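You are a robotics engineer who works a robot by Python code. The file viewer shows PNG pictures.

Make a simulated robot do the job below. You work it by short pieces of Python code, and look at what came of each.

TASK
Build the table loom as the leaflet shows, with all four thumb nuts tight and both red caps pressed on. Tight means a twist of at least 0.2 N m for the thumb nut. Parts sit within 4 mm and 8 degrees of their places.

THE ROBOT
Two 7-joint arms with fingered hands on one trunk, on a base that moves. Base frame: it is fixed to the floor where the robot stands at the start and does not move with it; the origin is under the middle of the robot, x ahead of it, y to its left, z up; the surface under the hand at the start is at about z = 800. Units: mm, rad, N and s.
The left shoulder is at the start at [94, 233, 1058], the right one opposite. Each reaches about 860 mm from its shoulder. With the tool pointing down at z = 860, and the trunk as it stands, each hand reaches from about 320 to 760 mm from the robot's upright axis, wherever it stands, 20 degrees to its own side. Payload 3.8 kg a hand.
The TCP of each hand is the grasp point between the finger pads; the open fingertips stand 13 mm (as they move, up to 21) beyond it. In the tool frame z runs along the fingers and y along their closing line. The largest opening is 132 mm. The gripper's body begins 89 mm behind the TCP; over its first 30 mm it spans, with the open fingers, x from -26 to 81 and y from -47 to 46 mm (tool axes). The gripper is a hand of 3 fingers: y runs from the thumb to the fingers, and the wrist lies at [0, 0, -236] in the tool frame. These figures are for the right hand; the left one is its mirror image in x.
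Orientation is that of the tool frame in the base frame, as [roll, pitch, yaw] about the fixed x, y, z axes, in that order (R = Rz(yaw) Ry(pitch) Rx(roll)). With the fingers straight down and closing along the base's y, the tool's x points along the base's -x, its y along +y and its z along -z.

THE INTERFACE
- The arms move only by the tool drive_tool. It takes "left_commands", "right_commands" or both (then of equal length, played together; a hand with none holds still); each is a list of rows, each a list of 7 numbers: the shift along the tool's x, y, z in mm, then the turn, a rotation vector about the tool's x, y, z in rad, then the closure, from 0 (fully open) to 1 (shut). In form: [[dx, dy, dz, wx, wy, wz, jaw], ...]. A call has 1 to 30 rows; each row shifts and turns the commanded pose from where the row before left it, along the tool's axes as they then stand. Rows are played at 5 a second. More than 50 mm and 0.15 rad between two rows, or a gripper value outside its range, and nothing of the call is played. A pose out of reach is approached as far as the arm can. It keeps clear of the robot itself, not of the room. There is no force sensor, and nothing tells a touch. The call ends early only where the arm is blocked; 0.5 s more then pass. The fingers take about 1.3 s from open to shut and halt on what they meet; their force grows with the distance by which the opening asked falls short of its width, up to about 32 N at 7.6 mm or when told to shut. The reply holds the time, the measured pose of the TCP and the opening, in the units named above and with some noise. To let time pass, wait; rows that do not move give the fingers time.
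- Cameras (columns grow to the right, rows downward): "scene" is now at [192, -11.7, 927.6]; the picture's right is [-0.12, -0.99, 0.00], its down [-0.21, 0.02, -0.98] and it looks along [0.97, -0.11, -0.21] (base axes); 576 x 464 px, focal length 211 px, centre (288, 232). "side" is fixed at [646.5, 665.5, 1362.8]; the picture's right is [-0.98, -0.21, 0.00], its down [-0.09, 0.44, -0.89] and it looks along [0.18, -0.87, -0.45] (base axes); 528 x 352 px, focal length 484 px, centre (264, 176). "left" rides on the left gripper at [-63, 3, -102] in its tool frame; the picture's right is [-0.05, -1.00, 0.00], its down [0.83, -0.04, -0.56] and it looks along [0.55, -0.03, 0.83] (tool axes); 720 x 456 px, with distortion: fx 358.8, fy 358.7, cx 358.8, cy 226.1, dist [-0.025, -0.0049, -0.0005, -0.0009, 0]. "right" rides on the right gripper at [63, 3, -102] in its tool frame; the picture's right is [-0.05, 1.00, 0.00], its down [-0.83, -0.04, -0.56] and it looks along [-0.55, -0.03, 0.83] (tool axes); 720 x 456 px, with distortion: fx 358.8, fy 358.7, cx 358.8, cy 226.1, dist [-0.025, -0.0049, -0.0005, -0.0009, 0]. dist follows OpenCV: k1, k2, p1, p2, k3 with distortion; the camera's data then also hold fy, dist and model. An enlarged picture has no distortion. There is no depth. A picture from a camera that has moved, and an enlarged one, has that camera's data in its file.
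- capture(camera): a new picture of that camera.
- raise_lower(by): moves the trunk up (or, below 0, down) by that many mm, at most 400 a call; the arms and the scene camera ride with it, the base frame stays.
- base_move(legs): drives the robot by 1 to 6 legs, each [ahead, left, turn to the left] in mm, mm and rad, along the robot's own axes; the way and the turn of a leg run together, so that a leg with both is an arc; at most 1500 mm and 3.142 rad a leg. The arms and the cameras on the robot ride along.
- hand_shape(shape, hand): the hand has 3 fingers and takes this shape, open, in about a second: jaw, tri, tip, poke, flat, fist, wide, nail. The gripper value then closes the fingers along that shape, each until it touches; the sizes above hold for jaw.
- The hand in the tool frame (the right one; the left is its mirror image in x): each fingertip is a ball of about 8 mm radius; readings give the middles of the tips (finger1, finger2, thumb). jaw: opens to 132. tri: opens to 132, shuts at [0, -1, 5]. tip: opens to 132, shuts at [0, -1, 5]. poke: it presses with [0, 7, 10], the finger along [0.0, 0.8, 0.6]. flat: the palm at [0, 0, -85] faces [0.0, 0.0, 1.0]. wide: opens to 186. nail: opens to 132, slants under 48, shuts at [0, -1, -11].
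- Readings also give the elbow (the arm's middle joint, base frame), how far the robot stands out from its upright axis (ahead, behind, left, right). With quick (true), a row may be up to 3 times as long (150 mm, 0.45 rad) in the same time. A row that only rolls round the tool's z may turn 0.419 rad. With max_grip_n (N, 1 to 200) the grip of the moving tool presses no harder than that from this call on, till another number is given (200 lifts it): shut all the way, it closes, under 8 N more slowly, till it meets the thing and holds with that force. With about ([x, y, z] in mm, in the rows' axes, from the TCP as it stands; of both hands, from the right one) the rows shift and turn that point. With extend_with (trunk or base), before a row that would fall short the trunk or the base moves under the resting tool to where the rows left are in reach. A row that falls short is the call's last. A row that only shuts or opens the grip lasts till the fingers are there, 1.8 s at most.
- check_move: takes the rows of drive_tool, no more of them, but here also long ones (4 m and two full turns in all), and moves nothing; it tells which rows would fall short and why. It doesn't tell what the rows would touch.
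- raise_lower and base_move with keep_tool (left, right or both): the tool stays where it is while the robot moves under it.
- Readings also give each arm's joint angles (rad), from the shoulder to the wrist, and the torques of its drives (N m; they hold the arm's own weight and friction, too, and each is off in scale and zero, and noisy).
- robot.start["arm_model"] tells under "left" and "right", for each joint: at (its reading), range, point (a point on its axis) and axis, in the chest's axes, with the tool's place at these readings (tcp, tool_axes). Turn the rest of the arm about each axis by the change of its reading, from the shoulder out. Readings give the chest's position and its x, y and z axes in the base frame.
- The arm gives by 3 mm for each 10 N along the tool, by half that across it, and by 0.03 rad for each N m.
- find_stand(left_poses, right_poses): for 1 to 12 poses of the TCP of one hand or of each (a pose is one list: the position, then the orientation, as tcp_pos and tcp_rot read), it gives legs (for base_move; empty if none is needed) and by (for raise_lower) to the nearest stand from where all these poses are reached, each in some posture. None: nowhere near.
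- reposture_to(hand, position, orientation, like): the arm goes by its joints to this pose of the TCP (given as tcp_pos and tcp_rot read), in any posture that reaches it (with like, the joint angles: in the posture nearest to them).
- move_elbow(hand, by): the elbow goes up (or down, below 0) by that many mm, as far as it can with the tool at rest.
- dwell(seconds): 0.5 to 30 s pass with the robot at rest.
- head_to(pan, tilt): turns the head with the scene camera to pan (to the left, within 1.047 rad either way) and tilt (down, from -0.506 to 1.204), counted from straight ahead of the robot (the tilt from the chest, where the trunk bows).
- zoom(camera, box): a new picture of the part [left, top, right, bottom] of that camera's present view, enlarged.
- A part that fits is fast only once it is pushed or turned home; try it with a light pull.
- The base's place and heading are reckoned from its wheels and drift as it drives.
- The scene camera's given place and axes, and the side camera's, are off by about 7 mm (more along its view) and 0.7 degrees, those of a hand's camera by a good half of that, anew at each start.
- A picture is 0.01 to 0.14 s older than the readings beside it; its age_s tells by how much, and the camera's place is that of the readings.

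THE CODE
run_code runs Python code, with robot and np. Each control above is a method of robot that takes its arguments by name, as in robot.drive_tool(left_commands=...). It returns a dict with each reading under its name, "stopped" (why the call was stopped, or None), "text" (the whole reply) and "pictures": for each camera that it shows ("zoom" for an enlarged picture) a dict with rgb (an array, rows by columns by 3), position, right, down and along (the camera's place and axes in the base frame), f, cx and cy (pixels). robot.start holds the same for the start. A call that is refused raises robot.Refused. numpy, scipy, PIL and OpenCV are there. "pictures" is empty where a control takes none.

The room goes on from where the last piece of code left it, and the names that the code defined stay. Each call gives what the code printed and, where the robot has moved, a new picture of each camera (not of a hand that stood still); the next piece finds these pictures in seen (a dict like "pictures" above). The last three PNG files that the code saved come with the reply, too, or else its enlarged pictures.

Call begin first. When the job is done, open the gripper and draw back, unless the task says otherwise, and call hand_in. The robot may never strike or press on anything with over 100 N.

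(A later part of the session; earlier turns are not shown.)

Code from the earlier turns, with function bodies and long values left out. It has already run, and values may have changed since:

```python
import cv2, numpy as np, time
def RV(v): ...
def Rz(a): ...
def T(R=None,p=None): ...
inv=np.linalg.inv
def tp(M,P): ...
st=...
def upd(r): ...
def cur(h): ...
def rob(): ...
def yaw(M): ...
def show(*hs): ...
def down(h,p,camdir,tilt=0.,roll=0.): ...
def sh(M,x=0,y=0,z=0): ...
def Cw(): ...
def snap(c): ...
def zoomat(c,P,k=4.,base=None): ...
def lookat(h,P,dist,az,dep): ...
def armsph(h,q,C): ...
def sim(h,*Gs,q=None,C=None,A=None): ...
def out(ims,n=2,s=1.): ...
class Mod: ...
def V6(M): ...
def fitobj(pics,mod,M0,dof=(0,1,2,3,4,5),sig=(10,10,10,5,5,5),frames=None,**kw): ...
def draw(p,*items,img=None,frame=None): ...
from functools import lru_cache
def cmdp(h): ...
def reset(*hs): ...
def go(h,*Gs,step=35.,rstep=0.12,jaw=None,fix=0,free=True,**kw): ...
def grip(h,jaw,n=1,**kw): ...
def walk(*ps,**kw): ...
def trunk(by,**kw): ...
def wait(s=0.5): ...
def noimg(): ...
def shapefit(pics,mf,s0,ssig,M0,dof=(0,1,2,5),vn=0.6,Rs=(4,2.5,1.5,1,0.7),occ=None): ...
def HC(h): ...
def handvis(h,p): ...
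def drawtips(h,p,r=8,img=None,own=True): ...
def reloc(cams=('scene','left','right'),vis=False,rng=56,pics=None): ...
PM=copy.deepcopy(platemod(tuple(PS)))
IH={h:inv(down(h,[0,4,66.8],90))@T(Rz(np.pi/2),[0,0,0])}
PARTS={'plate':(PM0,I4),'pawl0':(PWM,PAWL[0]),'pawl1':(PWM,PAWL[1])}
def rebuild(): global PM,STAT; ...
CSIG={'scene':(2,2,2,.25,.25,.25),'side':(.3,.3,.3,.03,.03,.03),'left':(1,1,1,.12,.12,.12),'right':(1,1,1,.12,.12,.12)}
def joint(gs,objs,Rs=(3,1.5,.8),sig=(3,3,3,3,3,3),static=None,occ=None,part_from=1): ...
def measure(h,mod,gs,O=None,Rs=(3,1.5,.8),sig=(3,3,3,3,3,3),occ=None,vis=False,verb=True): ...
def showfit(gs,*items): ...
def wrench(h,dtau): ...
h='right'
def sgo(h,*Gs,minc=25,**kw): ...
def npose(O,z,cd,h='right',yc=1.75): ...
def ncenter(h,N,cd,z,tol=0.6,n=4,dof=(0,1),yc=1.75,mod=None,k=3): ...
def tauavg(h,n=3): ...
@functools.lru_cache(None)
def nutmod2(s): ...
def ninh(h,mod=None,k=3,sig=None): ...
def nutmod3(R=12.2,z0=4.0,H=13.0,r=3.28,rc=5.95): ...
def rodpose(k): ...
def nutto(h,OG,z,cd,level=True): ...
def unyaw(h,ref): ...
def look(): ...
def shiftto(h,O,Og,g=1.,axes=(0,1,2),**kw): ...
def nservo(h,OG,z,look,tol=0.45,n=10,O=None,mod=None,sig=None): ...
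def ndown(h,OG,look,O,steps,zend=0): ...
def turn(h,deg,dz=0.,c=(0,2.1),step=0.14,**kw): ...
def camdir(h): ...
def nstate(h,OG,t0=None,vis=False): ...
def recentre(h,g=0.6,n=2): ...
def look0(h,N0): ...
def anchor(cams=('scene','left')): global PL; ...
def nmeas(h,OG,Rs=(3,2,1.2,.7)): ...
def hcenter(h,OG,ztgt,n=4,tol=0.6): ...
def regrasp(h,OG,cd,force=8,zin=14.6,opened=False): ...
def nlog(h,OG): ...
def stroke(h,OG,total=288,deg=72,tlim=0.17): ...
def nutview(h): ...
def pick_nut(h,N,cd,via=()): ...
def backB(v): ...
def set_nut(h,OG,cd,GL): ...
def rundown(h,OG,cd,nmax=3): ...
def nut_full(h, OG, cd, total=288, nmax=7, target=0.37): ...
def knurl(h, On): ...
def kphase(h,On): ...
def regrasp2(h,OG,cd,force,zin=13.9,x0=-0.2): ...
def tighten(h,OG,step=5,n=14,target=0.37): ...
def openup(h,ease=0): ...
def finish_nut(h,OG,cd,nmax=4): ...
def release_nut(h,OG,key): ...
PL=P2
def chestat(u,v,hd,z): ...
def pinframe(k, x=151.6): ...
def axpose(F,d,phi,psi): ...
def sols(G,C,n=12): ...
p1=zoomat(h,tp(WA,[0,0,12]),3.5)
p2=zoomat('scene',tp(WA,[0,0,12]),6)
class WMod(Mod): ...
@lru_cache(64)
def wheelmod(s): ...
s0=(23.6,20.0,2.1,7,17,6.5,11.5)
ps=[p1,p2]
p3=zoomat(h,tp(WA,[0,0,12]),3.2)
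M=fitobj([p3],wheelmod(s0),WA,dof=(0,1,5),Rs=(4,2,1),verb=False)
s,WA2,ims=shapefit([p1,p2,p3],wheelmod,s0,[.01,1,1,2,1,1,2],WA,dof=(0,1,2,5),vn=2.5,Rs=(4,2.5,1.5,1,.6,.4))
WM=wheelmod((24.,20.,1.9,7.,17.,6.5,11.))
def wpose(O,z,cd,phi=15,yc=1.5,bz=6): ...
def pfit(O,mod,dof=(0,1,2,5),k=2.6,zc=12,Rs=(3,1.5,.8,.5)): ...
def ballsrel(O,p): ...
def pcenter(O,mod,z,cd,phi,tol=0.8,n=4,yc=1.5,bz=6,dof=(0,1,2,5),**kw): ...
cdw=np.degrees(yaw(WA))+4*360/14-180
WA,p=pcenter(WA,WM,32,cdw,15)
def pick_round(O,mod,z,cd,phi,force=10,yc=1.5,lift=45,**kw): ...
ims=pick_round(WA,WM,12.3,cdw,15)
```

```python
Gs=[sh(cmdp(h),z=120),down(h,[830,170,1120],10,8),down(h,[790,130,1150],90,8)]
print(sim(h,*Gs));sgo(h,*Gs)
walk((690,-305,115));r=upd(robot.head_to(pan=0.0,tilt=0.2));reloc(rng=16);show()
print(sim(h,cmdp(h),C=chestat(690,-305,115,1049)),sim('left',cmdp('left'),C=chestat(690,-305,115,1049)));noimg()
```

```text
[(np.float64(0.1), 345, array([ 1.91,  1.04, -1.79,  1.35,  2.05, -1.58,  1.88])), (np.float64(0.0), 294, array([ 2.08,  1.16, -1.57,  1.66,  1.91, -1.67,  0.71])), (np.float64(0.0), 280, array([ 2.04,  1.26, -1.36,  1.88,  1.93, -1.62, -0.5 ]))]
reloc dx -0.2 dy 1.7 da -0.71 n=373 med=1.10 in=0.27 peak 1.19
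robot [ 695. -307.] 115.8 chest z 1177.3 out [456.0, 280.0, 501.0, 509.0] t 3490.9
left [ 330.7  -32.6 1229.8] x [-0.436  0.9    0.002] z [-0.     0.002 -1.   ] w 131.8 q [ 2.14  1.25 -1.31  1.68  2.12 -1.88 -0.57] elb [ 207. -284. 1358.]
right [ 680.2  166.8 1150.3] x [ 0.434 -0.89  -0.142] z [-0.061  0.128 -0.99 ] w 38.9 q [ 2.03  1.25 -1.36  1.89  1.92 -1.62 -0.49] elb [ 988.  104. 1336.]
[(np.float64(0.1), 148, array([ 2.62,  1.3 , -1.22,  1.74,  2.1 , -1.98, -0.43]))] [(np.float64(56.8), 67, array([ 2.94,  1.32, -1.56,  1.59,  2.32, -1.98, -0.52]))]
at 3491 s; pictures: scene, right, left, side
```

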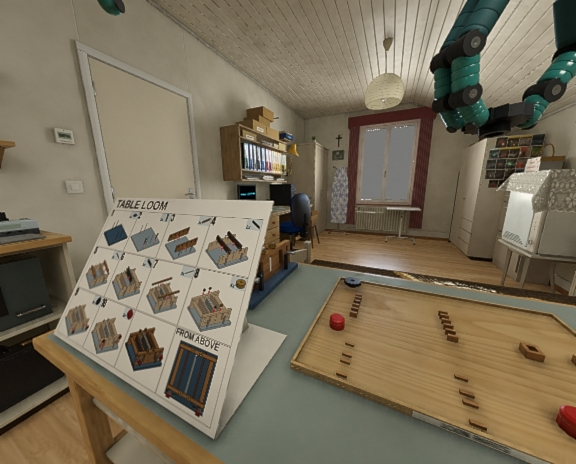

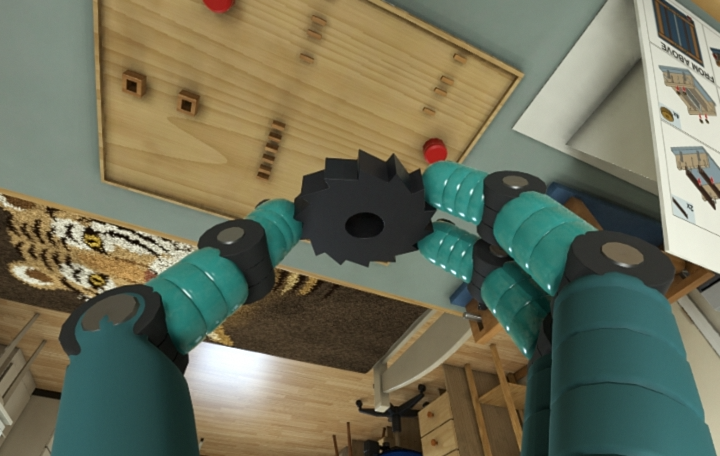

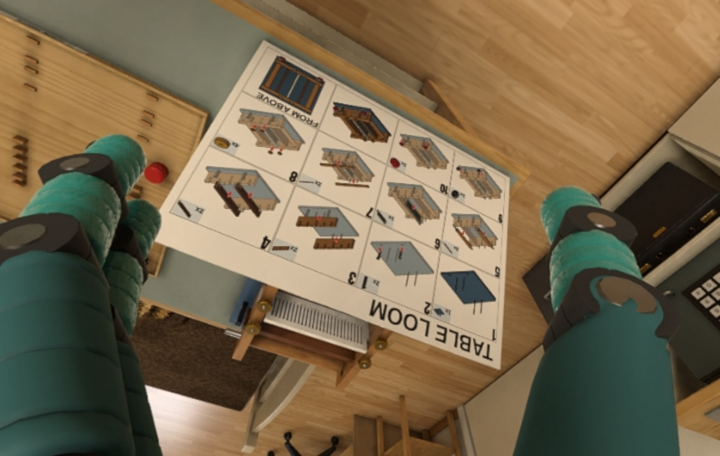

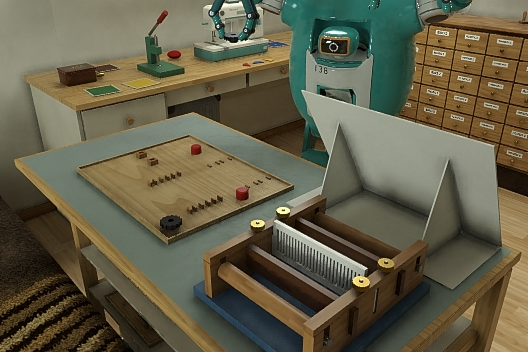

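```python
def simx(hh,*Gs,C=None,q=None,A=None):
    C=Cw() if C is None else C;o=sim(hh,*Gs,C=C,q=q,A=A)
    for e,c,q in o:
        S=armsph(hh,q,C);print('   err %.1f clr %d'%(e,c),q,'elb',S[5,:3].round(0),'low %.0f'%(S[:13,2]-S[:13,3]).min())
    return o
F1=pinframe('roll1');rb_=rob();ru,rv,rh_=rb_[0,3],rb_[1,3],np.degrees(yaw(rb_))
path=[down(h,[620,300,1080],140,35),sh(axpose(F1,-140,15,0),z=70,y=40),axpose(F1,-60,15,0),axpose(F1,0,15,0)]
for z in (1177,1130,1090,1049):
    print(z);simx(h,cmdp(h),*path,C=chestat(ru,rv,rh_,z))
    GLs=[lookat('left',F1[:3,3],420,az,dep) for az,dep in ((100,78),)]
    simx('left',*GLs,C=chestat(ru,rv,rh_,z));print(GLs[0][:3,3])
noimg()
```

```text
1177
   err 0.0 clr 178 [ 2.03  1.25 -1.36  1.86  1.92 -1.63 -0.51] elb [ 988.   96. 1335.] low 1124
   err 0.1 clr 139 [ 1.73  1.27 -1.36  1.78  1.51 -1.02 -1.03] elb [1005.  114. 1271.] low 1118
   err 159.7 clr -15 [ 1.45 -0.11 -0.32  0.08  2.03 -0.76 -0.15] elb [ 658.   18. 1096.] low 918
   err 114.1 clr -6 [ 1.35 -0.04 -0.11  0.08  1.85 -0.82 -0.27] elb [ 688.   37. 1072.] low 872
   err 28.3 clr 9 [ 1.32  0.06 -0.09  0.08  1.83 -0.92 -0.29] elb [ 715.   59. 1068.] low 866
   err 142.1 clr 32 [ 2.19  0.32 -2.31  0.41  2.8  -1.83 -1.47] elb [ 404.  -92. 1317.] low 1127
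[ 352.325  224.915 1157.736]
1130
   err 0.0 clr 160 [ 2.21  1.29 -1.27  1.84  1.98 -1.76 -0.48] elb [ 979.  113. 1294.] low 1075
   err 0.0 clr 139 [ 1.89  1.36 -1.26  1.83  1.57 -1.15 -1.02] elb [1008.  127. 1232.] low 1069
   err 107.5 clr 22 [ 1.53  0.04 -0.51  0.36  1.98 -0.7   0.15] elb [ 672.   62. 1035.] low 914
   err 58.8 clr 21 [ 1.4   0.09 -0.3   0.39  1.81 -0.79  0.03] elb [ 703.   72. 1002.] low 864
   err 0.0 clr 28 [ 1.22  0.24 -0.36  0.73  1.76 -0.81  0.22] elb [767.  85. 958.] low 861
   err 119.4 clr 29 [ 2.36  0.32 -2.48  0.29  2.83 -1.98 -1.53] elb [ 404.  -71. 1276.] low 1077
[ 352.325  224.915 1157.736]
1090
   err 0.1 clr 149 [ 2.38  1.3  -1.2   1.8   2.03 -1.89 -0.44] elb [ 965.  127. 1261.] low 1033
   err 0.0 clr 139 [ 2.04  1.41 -1.17  1.85  1.62 -1.27 -1.02] elb [1004.  141. 1198.] low 1026
   err 67.1 clr 23 [ 1.82  0.05 -0.52  0.09  2.1  -0.79  0.06] elb [ 638.   75. 1048.] low 916
   err 25.4 clr 49 [ 1.71  0.11 -0.36  0.06  2.03 -0.89 -0.12] elb [ 664.   94. 1020.] low 855
   err 64.2 clr 55 [ 1.67  0.2  -0.32  0.06  2.01 -1.04 -0.15] elb [ 690.  113. 1015.] low 845
   err 120.8 clr 17 [ 2.57  0.39 -2.49  0.4   2.83 -1.98 -1.5 ] elb [ 395.  -70. 1268.] low 1036
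[ 352.325  224.915 1157.736]
1049
   err 0.1 clr 147 [ 2.62  1.31 -1.23  1.74  2.1  -1.98 -0.43] elb [ 955.  136. 1235.] low 991
   err 0.0 clr 139 [ 2.28  1.46 -1.19  1.85  1.69 -1.36 -1.02] elb [ 998.  151. 1171.] low 985
   err 27.1 clr 34 [ 2.    0.12 -0.72  0.1   2.24 -0.8   0.16] elb [ 628.   98. 1027.] low 920
   err 61.6 clr 58 [ 1.88  0.17 -0.57  0.06  2.19 -0.94 -0.04] elb [651. 115. 995.] low 850
   err 100.8 clr 75 [ 1.85  0.25 -0.46  0.06  2.11 -1.1  -0.07] elb [674. 133. 993.] low 845
   err 128.6 clr -7 [ 2.78  0.45 -2.5   0.5   2.83 -1.98 -1.47] elb [ 387.  -70. 1255.] low 994
[ 352.325  224.915 1157.736]
at 3491 s; pictures: none, as the robot has not moved
```

```python
path=[down(h,[620,300,1080],140,35),sh(axpose(F1,140,15,0),z=70,y=40),axpose(F1,60,15,0),axpose(F1,0,15,0)]
for z in (1177,1130,1090,1049):
    print(z);simx(h,cmdp(h),*path,C=chestat(ru,rv,rh_,z))
    for dist,az,dep in ((450,100,72),(480,110,68)):
        GLs=[lookat('left',F1[:3,3],dist,az,dep)]
        simx('left',*GLs,C=chestat(ru,rv,rh_,z));print('      ',GLs[0][:3,3])
noimg()
```

```text
1177
   err 0.0 clr 178 [ 2.03  1.25 -1.36  1.86  1.92 -1.63 -0.51] elb [ 988.   96. 1335.] low 1124
   err 0.1 clr 139 [ 1.73  1.27 -1.36  1.78  1.51 -1.02 -1.03] elb [1005.  114. 1271.] low 1118
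   err 0.0 clr 123 [ 1.2   0.67 -1.05  0.82  2.72 -0.79 -0.06] elb [ 883.  122. 1072.] low 933
   err 0.0 clr 38 [ 1.19  0.37 -1.03  0.53  2.72 -0.77 -0.22] elb [ 801.   89. 1035.] low 860
   err 23.9 clr 9 [ 1.33  0.09 -0.86  0.06  2.62 -0.91 -0.32] elb [ 710.   51. 1060.] low 863
   err 72.8 clr 64 [ 2.14  0.28 -2.05  0.18  2.45 -1.98 -1.52] elb [ 415.  -84. 1301.] low 1126
       [ 360.046  186.135 1177.602]
   err 24.2 clr 91 [ 2.24  0.28 -2.4   0.25  2.83 -1.98 -1.33] elb [ 420.  -93. 1326.] low 1128
       [ 389.615  162.098 1197.17 ]
1130
   err 0.0 clr 160 [ 2.21  1.29 -1.27  1.84  1.98 -1.76 -0.48] elb [ 979.  113. 1294.] low 1075
   err 0.0 clr 139 [ 1.89  1.36 -1.26  1.83  1.57 -1.15 -1.02] elb [1008.  127. 1232.] low 1069
   err 0.0 clr 123 [ 1.33  0.89 -1.07  1.14  2.7  -0.65  0.09] elb [ 922.  152. 1051.] low 935
   err 0.0 clr 38 [ 1.29  0.64 -1.09  1.01  2.67 -0.54 -0.01] elb [ 857.  136. 1003.] low 860
   err 0.0 clr 28 [ 1.38  0.44 -1.09  0.73  2.67 -0.59 -0.04] elb [ 788.  121. 1006.] low 859
   err 62.3 clr 60 [ 2.43  0.36 -2.47  0.35  2.83 -1.98 -1.52] elb [ 403.  -83. 1300.] low 1079
       [ 360.046  186.135 1177.602]
   err 26.3 clr 86 [ 2.5   0.38 -2.4   0.41  2.83 -1.98 -1.28] elb [ 409.  -95. 1323.] low 1080
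       [ 389.615  162.098 1197.17 ]
1090
   err 0.1 clr 149 [ 2.38  1.3  -1.2   1.8   2.03 -1.89 -0.44] elb [ 965.  127. 1261.] low 1033
   err 0.0 clr 139 [ 2.04  1.41 -1.17  1.85  1.62 -1.27 -1.02] elb [1004.  141. 1198.] low 1026
   err 0.0 clr 123 [ 1.46  1.03 -1.07  1.33  2.66 -0.57  0.22] elb [ 939.  172. 1032.] low 934
   err 0.1 clr 38 [ 1.43  0.8  -1.12  1.25  2.61 -0.42  0.16] elb [878. 166. 987.] low 864
   err 0.0 clr 28 [ 1.51  0.63 -1.14  1.05  2.6  -0.44  0.16] elb [818. 160. 987.] low 864
   err 67.9 clr 45 [ 2.65  0.43 -2.48  0.46  2.83 -1.98 -1.49] elb [ 395.  -86. 1293.] low 1037
       [ 360.046  186.135 1177.602]
   err 35.8 clr 60 [ 2.71  0.45 -2.41  0.52  2.83 -1.98 -1.24] elb [ 399.  -98. 1312.] low 1038
       [ 389.615  162.098 1197.17 ]
1049
   err 0.1 clr 147 [ 2.62  1.31 -1.23  1.74  2.1  -1.98 -0.43] elb [ 955.  136. 1235.] low 991
   err 0.0 clr 139 [ 2.28  1.46 -1.19  1.85  1.69 -1.36 -1.02] elb [ 998.  151. 1171.] low 985
   err 0.0 clr 123 [ 1.66  1.19 -1.16  1.48  2.72 -0.5   0.28] elb [ 954.  190. 1027.] low 932
   err 0.1 clr 38 [ 1.63  0.96 -1.23  1.44  2.66 -0.32  0.24] elb [893. 195. 983.] low 860
   err 0.0 clr 28 [ 1.71  0.79 -1.27  1.27  2.65 -0.31  0.27] elb [833. 193. 981.] low 860
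   err 80.1 clr 17 [ 2.86  0.49 -2.5   0.56  2.83 -1.98 -1.45] elb [ 385.  -90. 1278.] low 995
       [ 360.046  186.135 1177.602]
   err 51.9 clr 32 [ 2.93  0.52 -2.43  0.62  2.83 -1.98 -1.2 ] elb [ 387. -107. 1298.] low 996
       [ 389.615  162.098 1197.17 ]
at 3491 s; pictures: none, as the robot has not moved
```

```python
Cn=chestat(ru,rv,rh_,1095)
GLa=down('left',[330,0,1230],30,0,0);GLb=down('left',[330,10,1230],-60,-10,0)
GL=lookat('left',F1[:3,3],440,-75,106);print(GL[:3,3])
simx('left',GLa,GLb,GL);simx('left',GLa,GLb,GL,C=Cn)
simx('left',down('left',[340,0,1230],115,30),C=Cn);noimg()
```

```text
[ 343.75   206.49  1174.309]
   err 0.1 clr 180 [ 2.02  1.12 -1.13  1.55  2.01 -1.98 -2.07] elb [ 213. -242. 1338.] low 1124
   err 158.8 clr 176 [ 1.85  1.07 -0.81  2.02  1.84 -1.98 -2.97] elb [ 205. -227. 1303.] low 1121
   err 174.2 clr 61 [ 2.71  0.74 -2.54  1.83  1.22 -0.37 -2.97] elb [ 360. -230. 1468.] low 1135
   err 0.0 clr 117 [ 2.72  1.18 -1.61  1.42  2.25 -1.98 -2.17] elb [ 235. -251. 1331.] low 1044
   err 167.2 clr 172 [ 2.33  1.18 -0.91  1.93  2.03 -1.98 -2.97] elb [ 202. -221. 1269.] low 1038
   err 220.1 clr 33 [ 2.94  0.98 -2.31  1.97  1.14 -0.71 -2.97] elb [ 291. -237. 1372.] low 1047
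   err 0.1 clr 127 [ 2.51  1.35 -1.12  1.92  1.86 -1.84 -0.39] elb [ 193. -281. 1291.] low 1041
at 3491 s; pictures: none, as the robot has not moved
```

```python
Ls=[down('left',[340,0,1235],170,0,0),down('left',[340,20,1235],230,-10,0),down('left',[340,110,1235],285,-40,0)]
for dist,dep in ((440,106),(470,108),(470,104)):
    GL=lookat('left',F1[:3,3],dist,-72,dep);print(GL[:3,3]);o=simx('left',*Ls,GL)
    simx('left',GL,C=Cn,q=o[-1][2],A=GL)
noimg()
```

```text
[ 348.08   207.239 1174.309]
   err 0.0 clr 181 [ 2.24  1.15 -1.46  1.56  2.14 -1.83  0.31] elb [ 229. -261. 1379.] low 1128
   err 0.0 clr 177 [ 2.3   1.22 -1.58  1.57  2.21 -1.63  1.28] elb [ 223. -285. 1385.] low 1129
   err 0.1 clr 142 [ 2.43  1.22 -1.76  1.88  1.67 -1.11  2.56] elb [ 234. -297. 1405.] low 1131
   err 0.0 clr 72 [ 2.29  0.99 -1.85  1.77  1.29 -0.92  2.89] elb [ 258. -220. 1385.] low 1129
   err 0.0 clr 72 [ 2.62  1.09 -1.74  1.76  1.45 -1.11  2.74] elb [ 241. -214. 1316.] low 1043
[ 353.411  188.015 1199.753]
   err 0.0 clr 181 [ 2.24  1.15 -1.46  1.56  2.14 -1.83  0.31] elb [ 229. -261. 1379.] low 1128
   err 0.0 clr 177 [ 2.3   1.22 -1.58  1.57  2.21 -1.63  1.28] elb [ 223. -285. 1385.] low 1129
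   err 0.1 clr 142 [ 2.43  1.22 -1.76  1.88  1.67 -1.11  2.56] elb [ 234. -297. 1405.] low 1131
   err 0.0 clr 96 [ 2.34  1.04 -1.84  1.85  1.28 -0.95  2.92] elb [ 255. -238. 1395.] low 1129
   err 0.0 clr 96 [ 2.67  1.13 -1.72  1.81  1.46 -1.15  2.76] elb [ 238. -230. 1324.] low 1043
[ 346.124  210.441 1206.144]
   err 0.0 clr 181 [ 2.24  1.15 -1.46  1.56  2.14 -1.83  0.31] elb [ 229. -261. 1379.] low 1128
   err 0.0 clr 177 [ 2.3   1.22 -1.58  1.57  2.21 -1.63  1.28] elb [ 223. -285. 1385.] low 1129
   err 0.1 clr 142 [ 2.43  1.22 -1.76  1.88  1.67 -1.11  2.56] elb [ 234. -297. 1405.] low 1131
   err 0.0 clr 104 [ 2.32  0.98 -1.81  1.67  1.44 -0.96  2.74] elb [ 265. -221. 1393.] low 1129
   err 0.0 clr 104 [ 2.64  1.06 -1.7   1.63  1.56 -1.17  2.61] elb [ 249. -209. 1322.] low 1043
at 3491 s; pictures: none, as the robot has not moved
```

```python
sgo('left',*Ls,GL)
trunk(1095-st.r['chest position'][2],keep_tool='both');show()
path=[down(h,[620,300,1080],140,35),sh(axpose(F1,140,15,0),z=70,y=40),sh(axpose(F1,75,15,0),z=5,y=8)]
simx(h,*path);sgo(h,*path);r=upd(robot.head_to(pan=0.1,tilt=-0.1));show();noimg()
```

```text
robot [ 695. -307.] 115.8 chest z 1092.5 out [647.0, 280.0, 442.0, 505.0] t 3499.4
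left [ 343.7  208.1 1207.8] x [ 0.21  -0.637 -0.741] z [-0.232  0.704 -0.671] w 131.8 q [ 2.69  1.11 -1.66  1.69  1.54 -1.23  2.64] elb [ 234. -206. 1316.]
right [ 680.9  167.  1150.5] x [ 0.435 -0.888 -0.148] z [-0.065  0.134 -0.989] w 38.9 q [ 2.41  1.32 -1.18  1.85  2.05 -1.89 -0.4 ] elb [ 970.  140. 1260.]
   err 0.0 clr 139 [ 2.07  1.44 -1.16  1.9   1.61 -1.28 -0.98] elb [1007.  150. 1197.] low 1028
   err 0.0 clr 123 [ 1.48  1.07 -1.07  1.4   2.66 -0.53  0.23] elb [ 946.  182. 1035.] low 935
   err 0.0 clr 54 [ 1.44  0.87 -1.11  1.33  2.61 -0.41  0.17] elb [896. 178. 991.] low 868
robot [ 695. -307.] 115.8 chest z 1092.5 out [714.0, 280.0, 442.0, 462.0] t 3507.9
left [ 344.1  207.6 1208.3] x [ 0.211 -0.639 -0.74 ] z [-0.23   0.703 -0.673] w 131.8 q [ 2.69  1.11 -1.66  1.69  1.54 -1.22  2.64] elb [ 234. -206. 1316.]
right [408.  297.3 869.4] x [-0.263 -0.008  0.965] z [-0.964 -0.04  -0.263] w 38.5 q [ 1.37  0.84 -0.99  1.33  2.38 -0.45  0.32] elb [899. 171. 971.]
at 3508 s; pictures: scene, right, left, side
```

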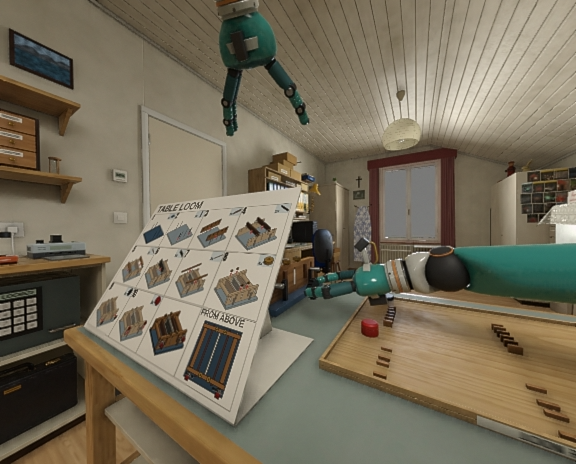

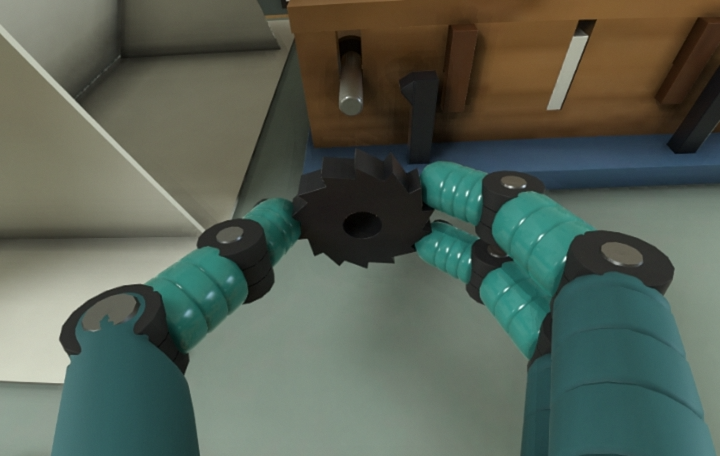

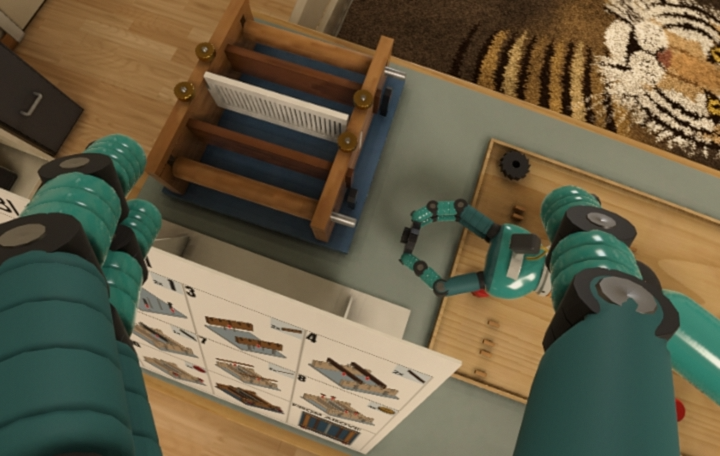

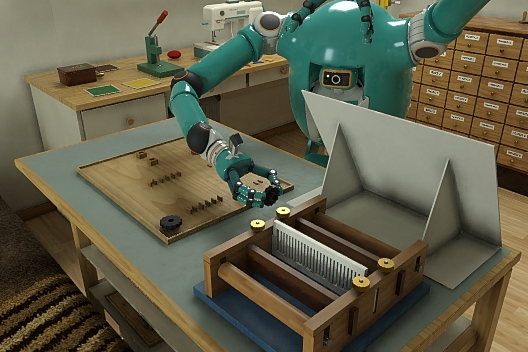

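```python
EZ=Mod();EZ.box([15,-6,-5],[455,6,320]);an=np.arctan2(160,267);EZP=T(RV([-an,0,0]),[0,15,803]);OCC=[(EZ,EZP)]
print(CSIG,list(PARTS))
ps=[snap(h),zoomat('left',tp(PL,[60,0,40]),1.8)]
for p in ps:
    P2=fitobj([p],PM,PL,dof=(0,1,2,5),Rs=(10,7,5,3,1.5,.8),verb=False,occ=None);print(p.cam,V6(inv(PL)@P2).round(2),st.q)
P2=fitobj(ps,PM,PL,dof=(0,1,5),Rs=(10,7,5,3,1.5),verb=False);print(V6(inv(PL)@P2).round(2),st.q);PL=P2;rebuild()
st.cams=('left','scene')
def lookw():
    O=cur(h)@IH[h];P=tp(O,[0,0,6]);g=[[snap(h),zoomat(h,tp(O,[0,0,0]),2.2)]]
    if 'left' in st.cams: s0=snap('left');g.append([zoomat('left',tp(PL,[70,0,40]),2,s0),zoomat('left',P,6,s0)])
    if 'scene' in st.cams: s0=snap('scene');g.append([zoomat('scene',tp(PL,[140,0,30]),4,s0),zoomat('scene',P,6,s0)])
    return g
st.gs=lookw();O=measure(h,WM,st.gs,Rs=(7,5,3,2,1.2,.7),occ=OCC,vis=True);F1=pinframe('roll1');print(V6(inv(F1)@O).round(2),IH[h][:3,3].round(2),IH[h][:3,2].round(3));noimg()
```

```text
{'scene': (2, 2, 2, 0.25, 0.25, 0.25), 'side': (0.3, 0.3, 0.3, 0.03, 0.03, 0.03), 'left': (1, 1, 1, 0.12, 0.12, 0.12), 'right': (1, 1, 1, 0.12, 0.12, 0.12)} ['plate', 'pawl0', 'pawl1', 'sideF', 'sideN', 'bar1', 'bar2', 'roll1', 'roll2', 'reed', 'railF', 'railN', 'nutNL', 'nutFR', 'nutNR', 'nutFL']
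right [-3.37  1.56 -2.68  0.    0.    0.02] (354, 0.23886505765700902, 0.5677966101694916)
left [-3.22 -0.51 -1.78 -0.    0.   -0.08] (1410, 0.3212147773112908, 0.474468085106383)
[-2.52 -1.33  0.    0.    0.   -0.08] (1619, 0.5331086065671845, 0.31624459542927735)
(268, 0.14770998075933003, 0.7350746268656716) (2579, 0.2740720973573169, 0.5230709577355565) 
 [[-3.31 -0.54 -2.33  0.11  0.02 -0.03]
 [-0.24 -0.18 -2.3  -0.07  0.08 -0.02]
 [-2.41 -0.32 -3.11  0.03 -0.1  -0.19]] [0.127 0.163 0.075 0.23  0.237 0.235]
[   3.38   -4.53   63.02   -1.44    0.53 -100.62] [ 3.62  0.78 15.82] [-0.239 -0.011 -0.971]
at 3508 s; pictures: o0323.png
```

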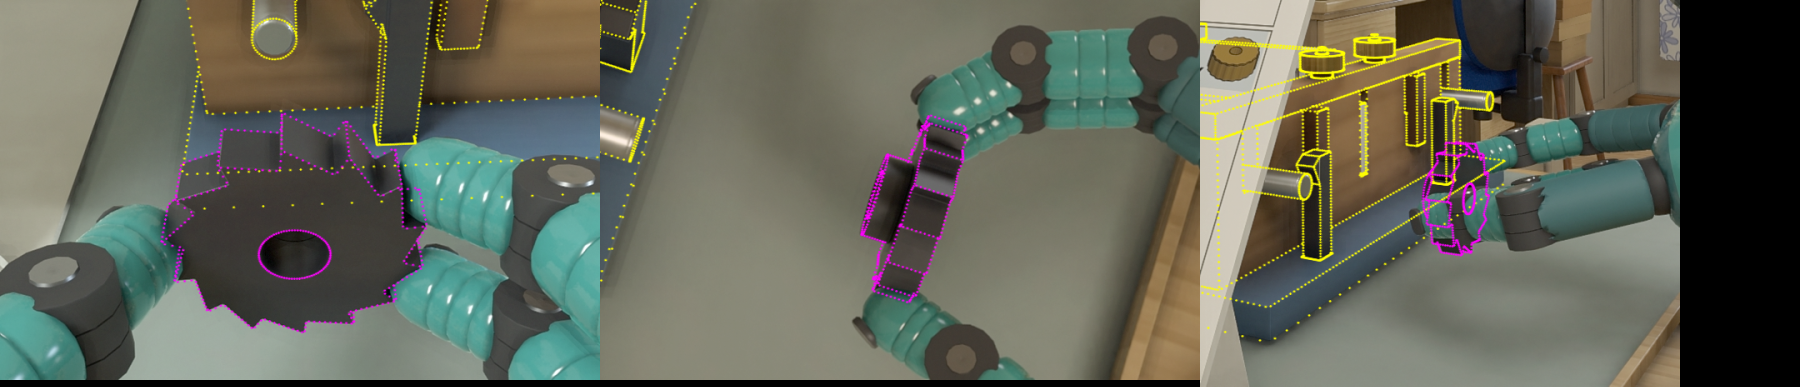

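```python
P2=fitobj([snap(h),zoomat('left',tp(PL,[60,0,40]),1.8)],PM,PL,dof=(0,1,2,5),Rs=(5,3,1.5),verb=False);print(V6(inv(PL)@P2).round(2),st.q);PL=P2;rebuild()
CSIG['right']=(1.5,1.5,1.5,.2,.2,.2);CSIG['left']=(1.5,1.5,1.5,.2,.2,.2)
IH[h]=IH[h]@T(Rz(4*2*np.pi/14),[0,0,0]);F1=pinframe('roll1')
def pmeas(mod,F,Rs=(3,1.5,.8),sig=(3,3,3,3,3,3)):
    wait();st.gs=lookw();O=measure(h,mod,st.gs,Rs=Rs,occ=OCC,verb=False,sig=sig);E=inv(F)@O
    e=np.r_[E[:3,3],np.degrees([-E[1,2],E[0,2]]),np.degrees(yaw(E))];return O,e
def pservo(mod,F,z,tol=0.35,atol=0.9,n=10,sig=(3,3,3,3,3,3),ztol=1.2,xy=(0,0)):
    for i in range(n):
        O,e=pmeas(mod,F,sig=sig);print('  e',e.round(2),'in=%.2f/%.2f'%(st.q[2],st.qs[2]))
        if st.q[2]<0.55: raise Exception('poor fit')
        d=np.array([xy[0]-e[0],xy[1]-e[1],z-e[2]]);ra=np.hypot(e[3],e[4])
        if np.hypot(*d[:2])<tol and abs(d[2])<ztol and ra<atol: return O,e,True
        if i==n-1: break
        g=1 if np.abs(d).max()>2 else 0.65
        if abs(d[2])<ztol*0.6: d[2]=0
        R=RV(F[:3,:3]@np.radians([-e[3],-e[4],0])*0.8) if ra>atol*0.8 else np.eye(3)
        P=O[:3,3];go(h,T(R,P-R@P+F[:3,:3]@d*g)@cmdp(h),free=False,step=8)
    return O,e,False
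O,e,ok=pservo(WM,F1,25,tol=1.5,n=3);O,e,ok=pservo(WM,F1,10,tol=0.6,n=5);print(st.cx.round(2),st.sd[:6]);showfit(st.gs,(WM,O));show();noimg()
```

```text
[-0.84  1.22 -2.54  0.   -0.    0.06] (1736, 0.43370382296571375, 0.3773041474654378)
  e [ 3.69 -4.49 63.19 -0.31  1.33  2.02] in=0.68/0.49
  e [ 1.4  -1.63 25.37  0.5   1.32  1.79] in=0.68/0.52
  e [-0.2  -0.23 24.53  0.58 -0.15  1.86] in=0.62/0.51
  e [-0.22 -0.14 24.31  0.71 -0.28  1.78] in=0.61/0.52
  e [ 0.49  0.11 10.02 -0.34  0.37  1.52] in=0.73/0.52
[[-1.18 -0.3   1.63 -0.06 -0.11 -0.12]
 [-1.06 -1.35  0.08 -0.11  0.14 -0.1 ]
 [-1.33  1.69  1.09  0.05  0.07 -0.21]] [0.147 0.114 0.069 0.26  0.216 0.255]
robot [ 695. -307.] 115.8 chest z 1092.5 out [730.0, 280.0, 442.0, 418.0] t 3513.2
left [ 344.3  207.6 1208.3] x [ 0.211 -0.639 -0.74 ] z [-0.23   0.703 -0.673] w 131.8 q [ 2.69  1.11 -1.66  1.69  1.54 -1.22  2.64] elb [ 234. -206. 1316.]
right [354.5 290.8 863.6] x [-0.228  0.002  0.974] z [-0.973 -0.028 -0.228] w 38.3 q [ 1.4   0.68 -0.97  1.2   2.35 -0.42  0.31] elb [851. 165. 959.]
at 3513 s; pictures: scene, right, side, o0325.png
```

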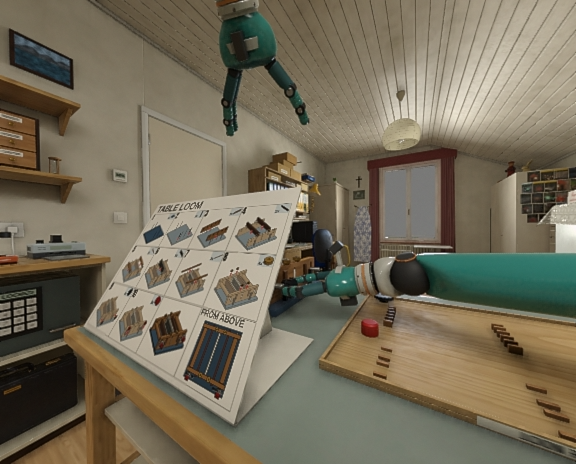

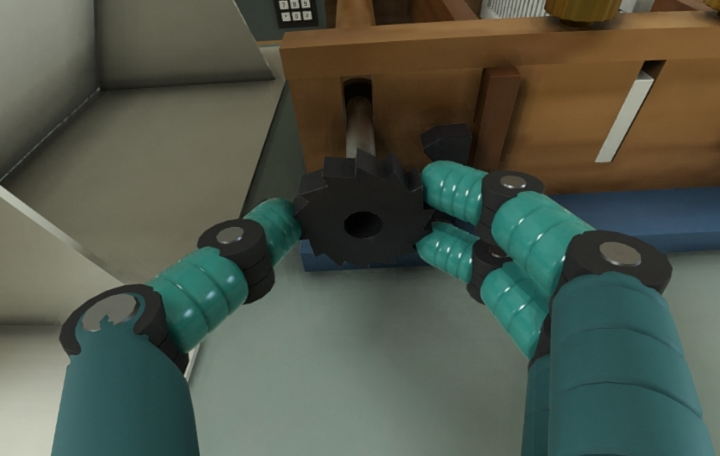

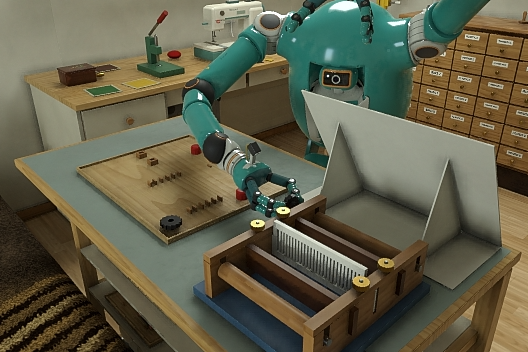

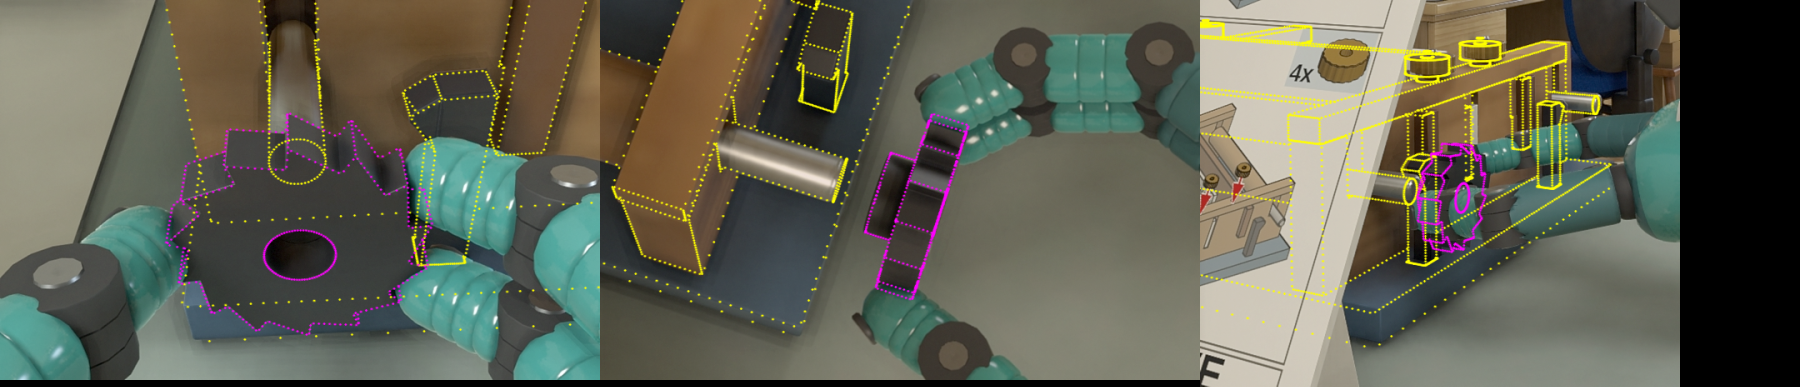

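```python
def pin_in(mod,F,steps,zend,fmax=4.0,sig=(3,3,3,3,3,3),fix=True,t0=None):
    if t0 is None: t0=tauavg(h,2)
    st.t0=t0;O,e=pmeas(mod,F,sig=sig)
    for d in steps:
        d=min(d,e[2]-zend)
        if d<0.6: break
        lat=-e[:2]*0.6 if fix and np.hypot(*e[:2])>0.45 else np.zeros(2)
        go(h,sh(cmdp(h),*(F[:3,:3]@np.r_[lat,-d])),free=False,step=3);f=F[:3,:3].T@wrench(h,tauavg(h,2)-t0)[:3]
        O,e=pmeas(mod,F,sig=sig);print('  e',e.round(2),'IH',IH[h][:3,3].round(1),'F',f.round(1),'in=%.2f'%st.q[2])
        if f[2]>fmax or st.q[2]<0.5: print('  contact');break
    return O,e
O,e,ok=pservo(WM,F1,3,tol=0.35,n=8)
if ok: O,e=pin_in(WM,F1,[2,2,2,2,2.5,2.5],-10)
showfit(st.gs,(WM,O));noimg()
```

```text
e [ 0.4   0.03 10.06 -0.35  0.45  1.67] in=0.75/0.52
  e [-0.01 -0.46  1.97 -0.07 -0.32  1.58] in=0.76/0.52
  e [-0.27 -1.49  3.46 -0.31 -0.21  1.65] in=0.74/0.53
  e [-0.3  -0.08  3.15 -0.17 -0.18  1.58] in=0.75/0.52
  e [-0.17  0.16  2.39 -0.15 -0.81  1.84] IH [ 3.7  1.  15.8] F [-0.  -0.2 -0.1] in=0.73
  e [-0.19  0.32  0.18 -0.16 -0.73  1.89] IH [ 3.7  1.  15.8] F [-0.2 -0.2 -0.2] in=0.81
  e [-0.13  0.41 -2.53  0.84 -0.49  4.42] IH [ 3.   0.9 16.3] F [ 0.  -0.3  0.1] in=0.72
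  e [ 0.24 -0.62 -4.05  0.24 -1.38  5.12] IH [ 3.7  1.1 15.4] F [2.4 1.  0.2] in=0.72
  e [-0.22 -0.57 -5.19  0.19 -1.42  4.8 ] IH [ 3.1  1.1 16.4] F [2.8 0.  1.7] in=0.83
  e [ 0.13  0.12 -8.04  0.2  -1.71  5.22] IH [ 3.8  1.1 15.5] F [ 3.1 -0.2  1.5] in=0.80
at 3546 s; pictures: scene, right, side, o0327.png
```

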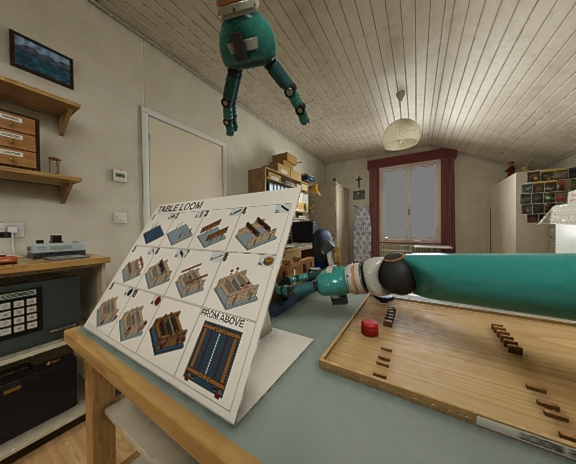

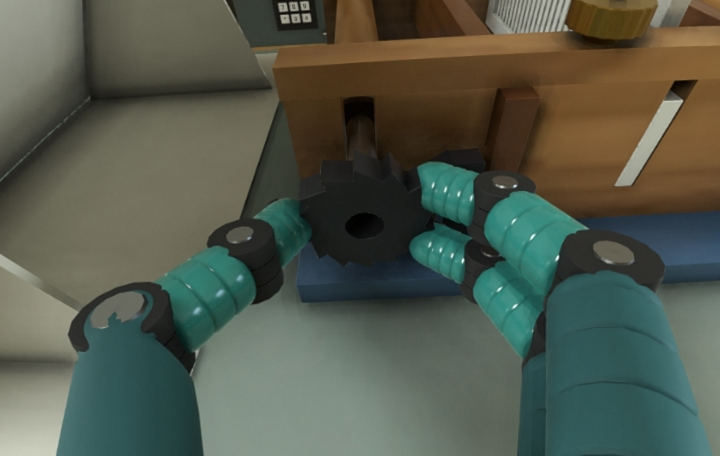

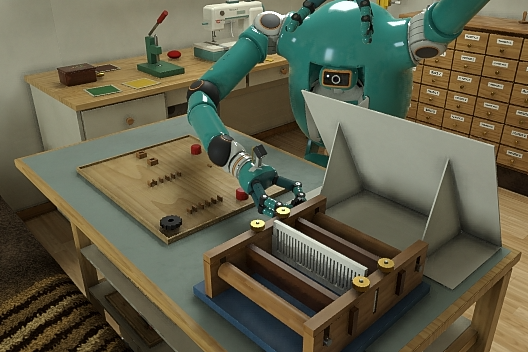

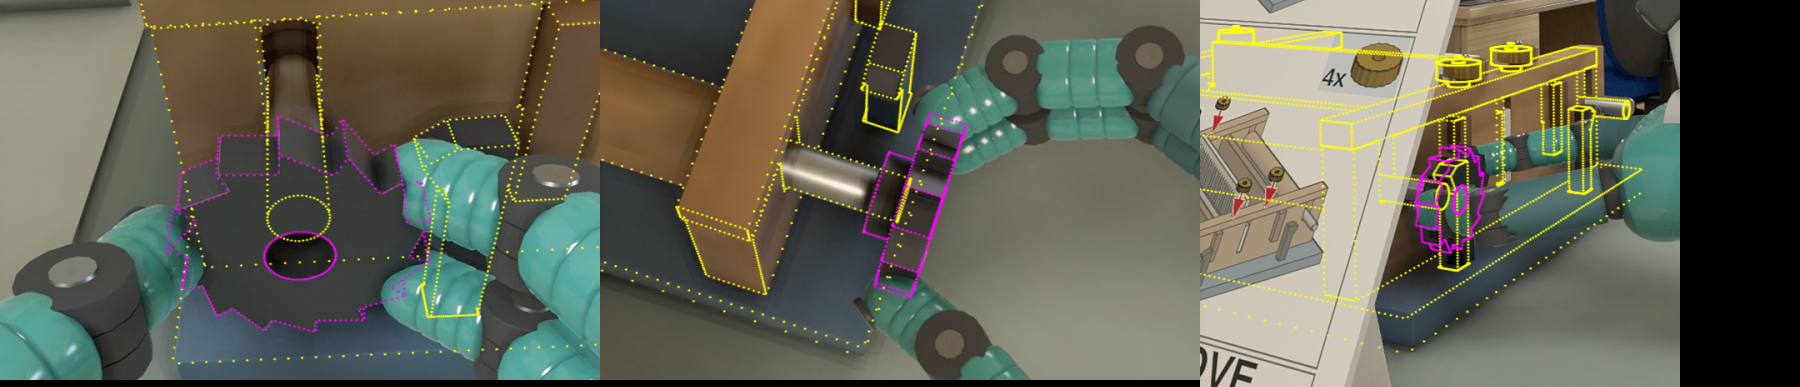

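```python
O,e=pin_in(WM,F1,[2,2],-11.8,t0=st.t0,fmax=5)
grip(h,0.57);wait();reset(h)
def wmeas(mod,F,z,yw=0,Rs=(3,1.5,.8),sig=(.3,.3,2,1,1,3)):
    O=F@T(Rz(np.radians(yw)),[0,0,z]);I0=IH[h].copy();IH[h]=inv(cur(h))@O;st.gs=lookw();IH[h]=I0
    O=joint(st.gs,[(mod,O,sig)],Rs=Rs,occ=OCC)[0];E=inv(F)@O
    return O,np.r_[E[:3,3],np.degrees([-E[1,2],E[0,2]]),np.degrees(yaw(E))]
O,e=wmeas(WM,F1,e[2],e[5]);print(e.round(2),st.q,st.qs);print(ballsrel(F1,st.gs[0][0]).round(1));showfit(st.gs,(WM,O));noimg()
```

```text
e [  0.04   0.3  -10.53   0.54  -1.81   4.57] IH [ 3.7  1.1 15.8] F [3.7 0.4 3.2] in=0.83
  e [ -0.1    0.45 -13.06   1.03  -1.34   4.46] IH [ 3.3  1.  16.6] F [ 1.9 -0.1  1.9] in=0.74
[  0.12   0.05 -11.96   0.74  -1.78   7.41] (260, 0.17873856833902027, 0.6423076923076924) (2369, 0.2869059419615339, 0.5116082735331363)
[[  9.6 -34.6  -3.8]
 [-13.2 -35.1   0.7]
 [  0.1  38.4  -1.1]]
at 3556 s; pictures: scene, right, side, o0329.png
```

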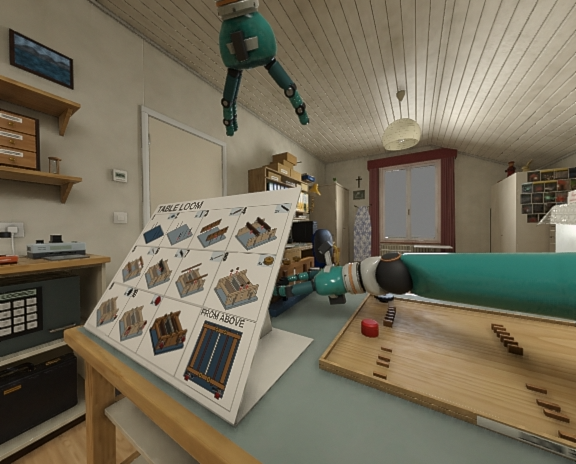

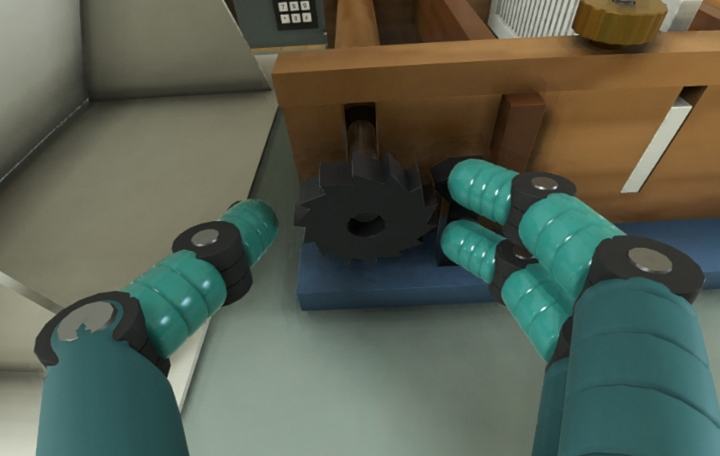

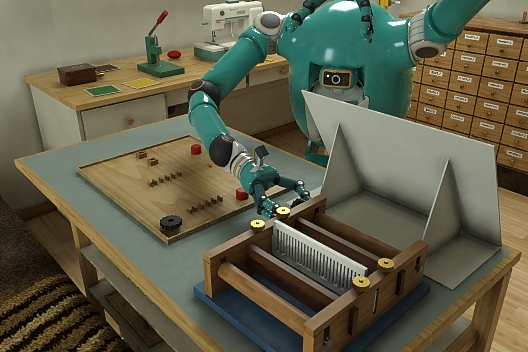

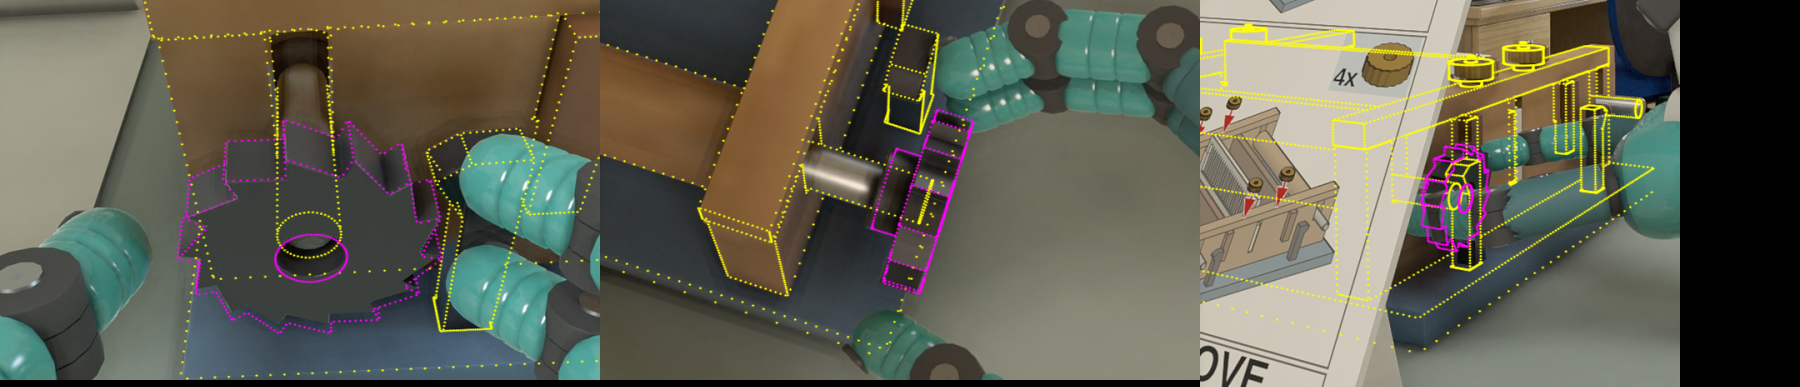

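```python
def along(F,x=0,y=0,z=0,**kw): return go(h,sh(cmdp(h),*(F[:3,:3]@np.array([x,y,z],float))),**{'free':False,'step':5,**kw})
ew=e.copy();along(F1,z=24);grip(h,0.885);wait()
def tipsin(F):
    p=st.gs[0][0];H=p.fix@inv(HC(h));return tp(inv(F)@H,np.array(st.r[h+'_fingertips'])),inv(F)@H
O,ew=wmeas(WM,F1,ew[2]-1,ew[5]);B,Hh=tipsin(F1);print(ew.round(2),st.q,'\n',B.round(1),Hh.round(3),st.r['right_fingertips']);showfit(st.gs,(WM,O));noimg()
```

```text
[  0.26  -0.02 -11.97   0.51  -1.87   7.6 ] (249, 0.2018544430370887, 0.6104417670682731) 
 [[ 10.7 -11.4  19. ]
 [-12.8 -11.1  25.8]
 [ -0.6  20.4  23.8]] [[ 0.973 -0.006 -0.23   0.184]
 [-0.008 -1.    -0.008  3.251]
 [-0.23   0.01  -0.973 27.001]
 [ 0.     0.     0.     1.   ]] [[12.2, 14.5, 5.5], [-12.2, 14.4, 4.3], [-0.2, -17.2, 3.2]]
at 3560 s; pictures: scene, right, side, o0331.png
```

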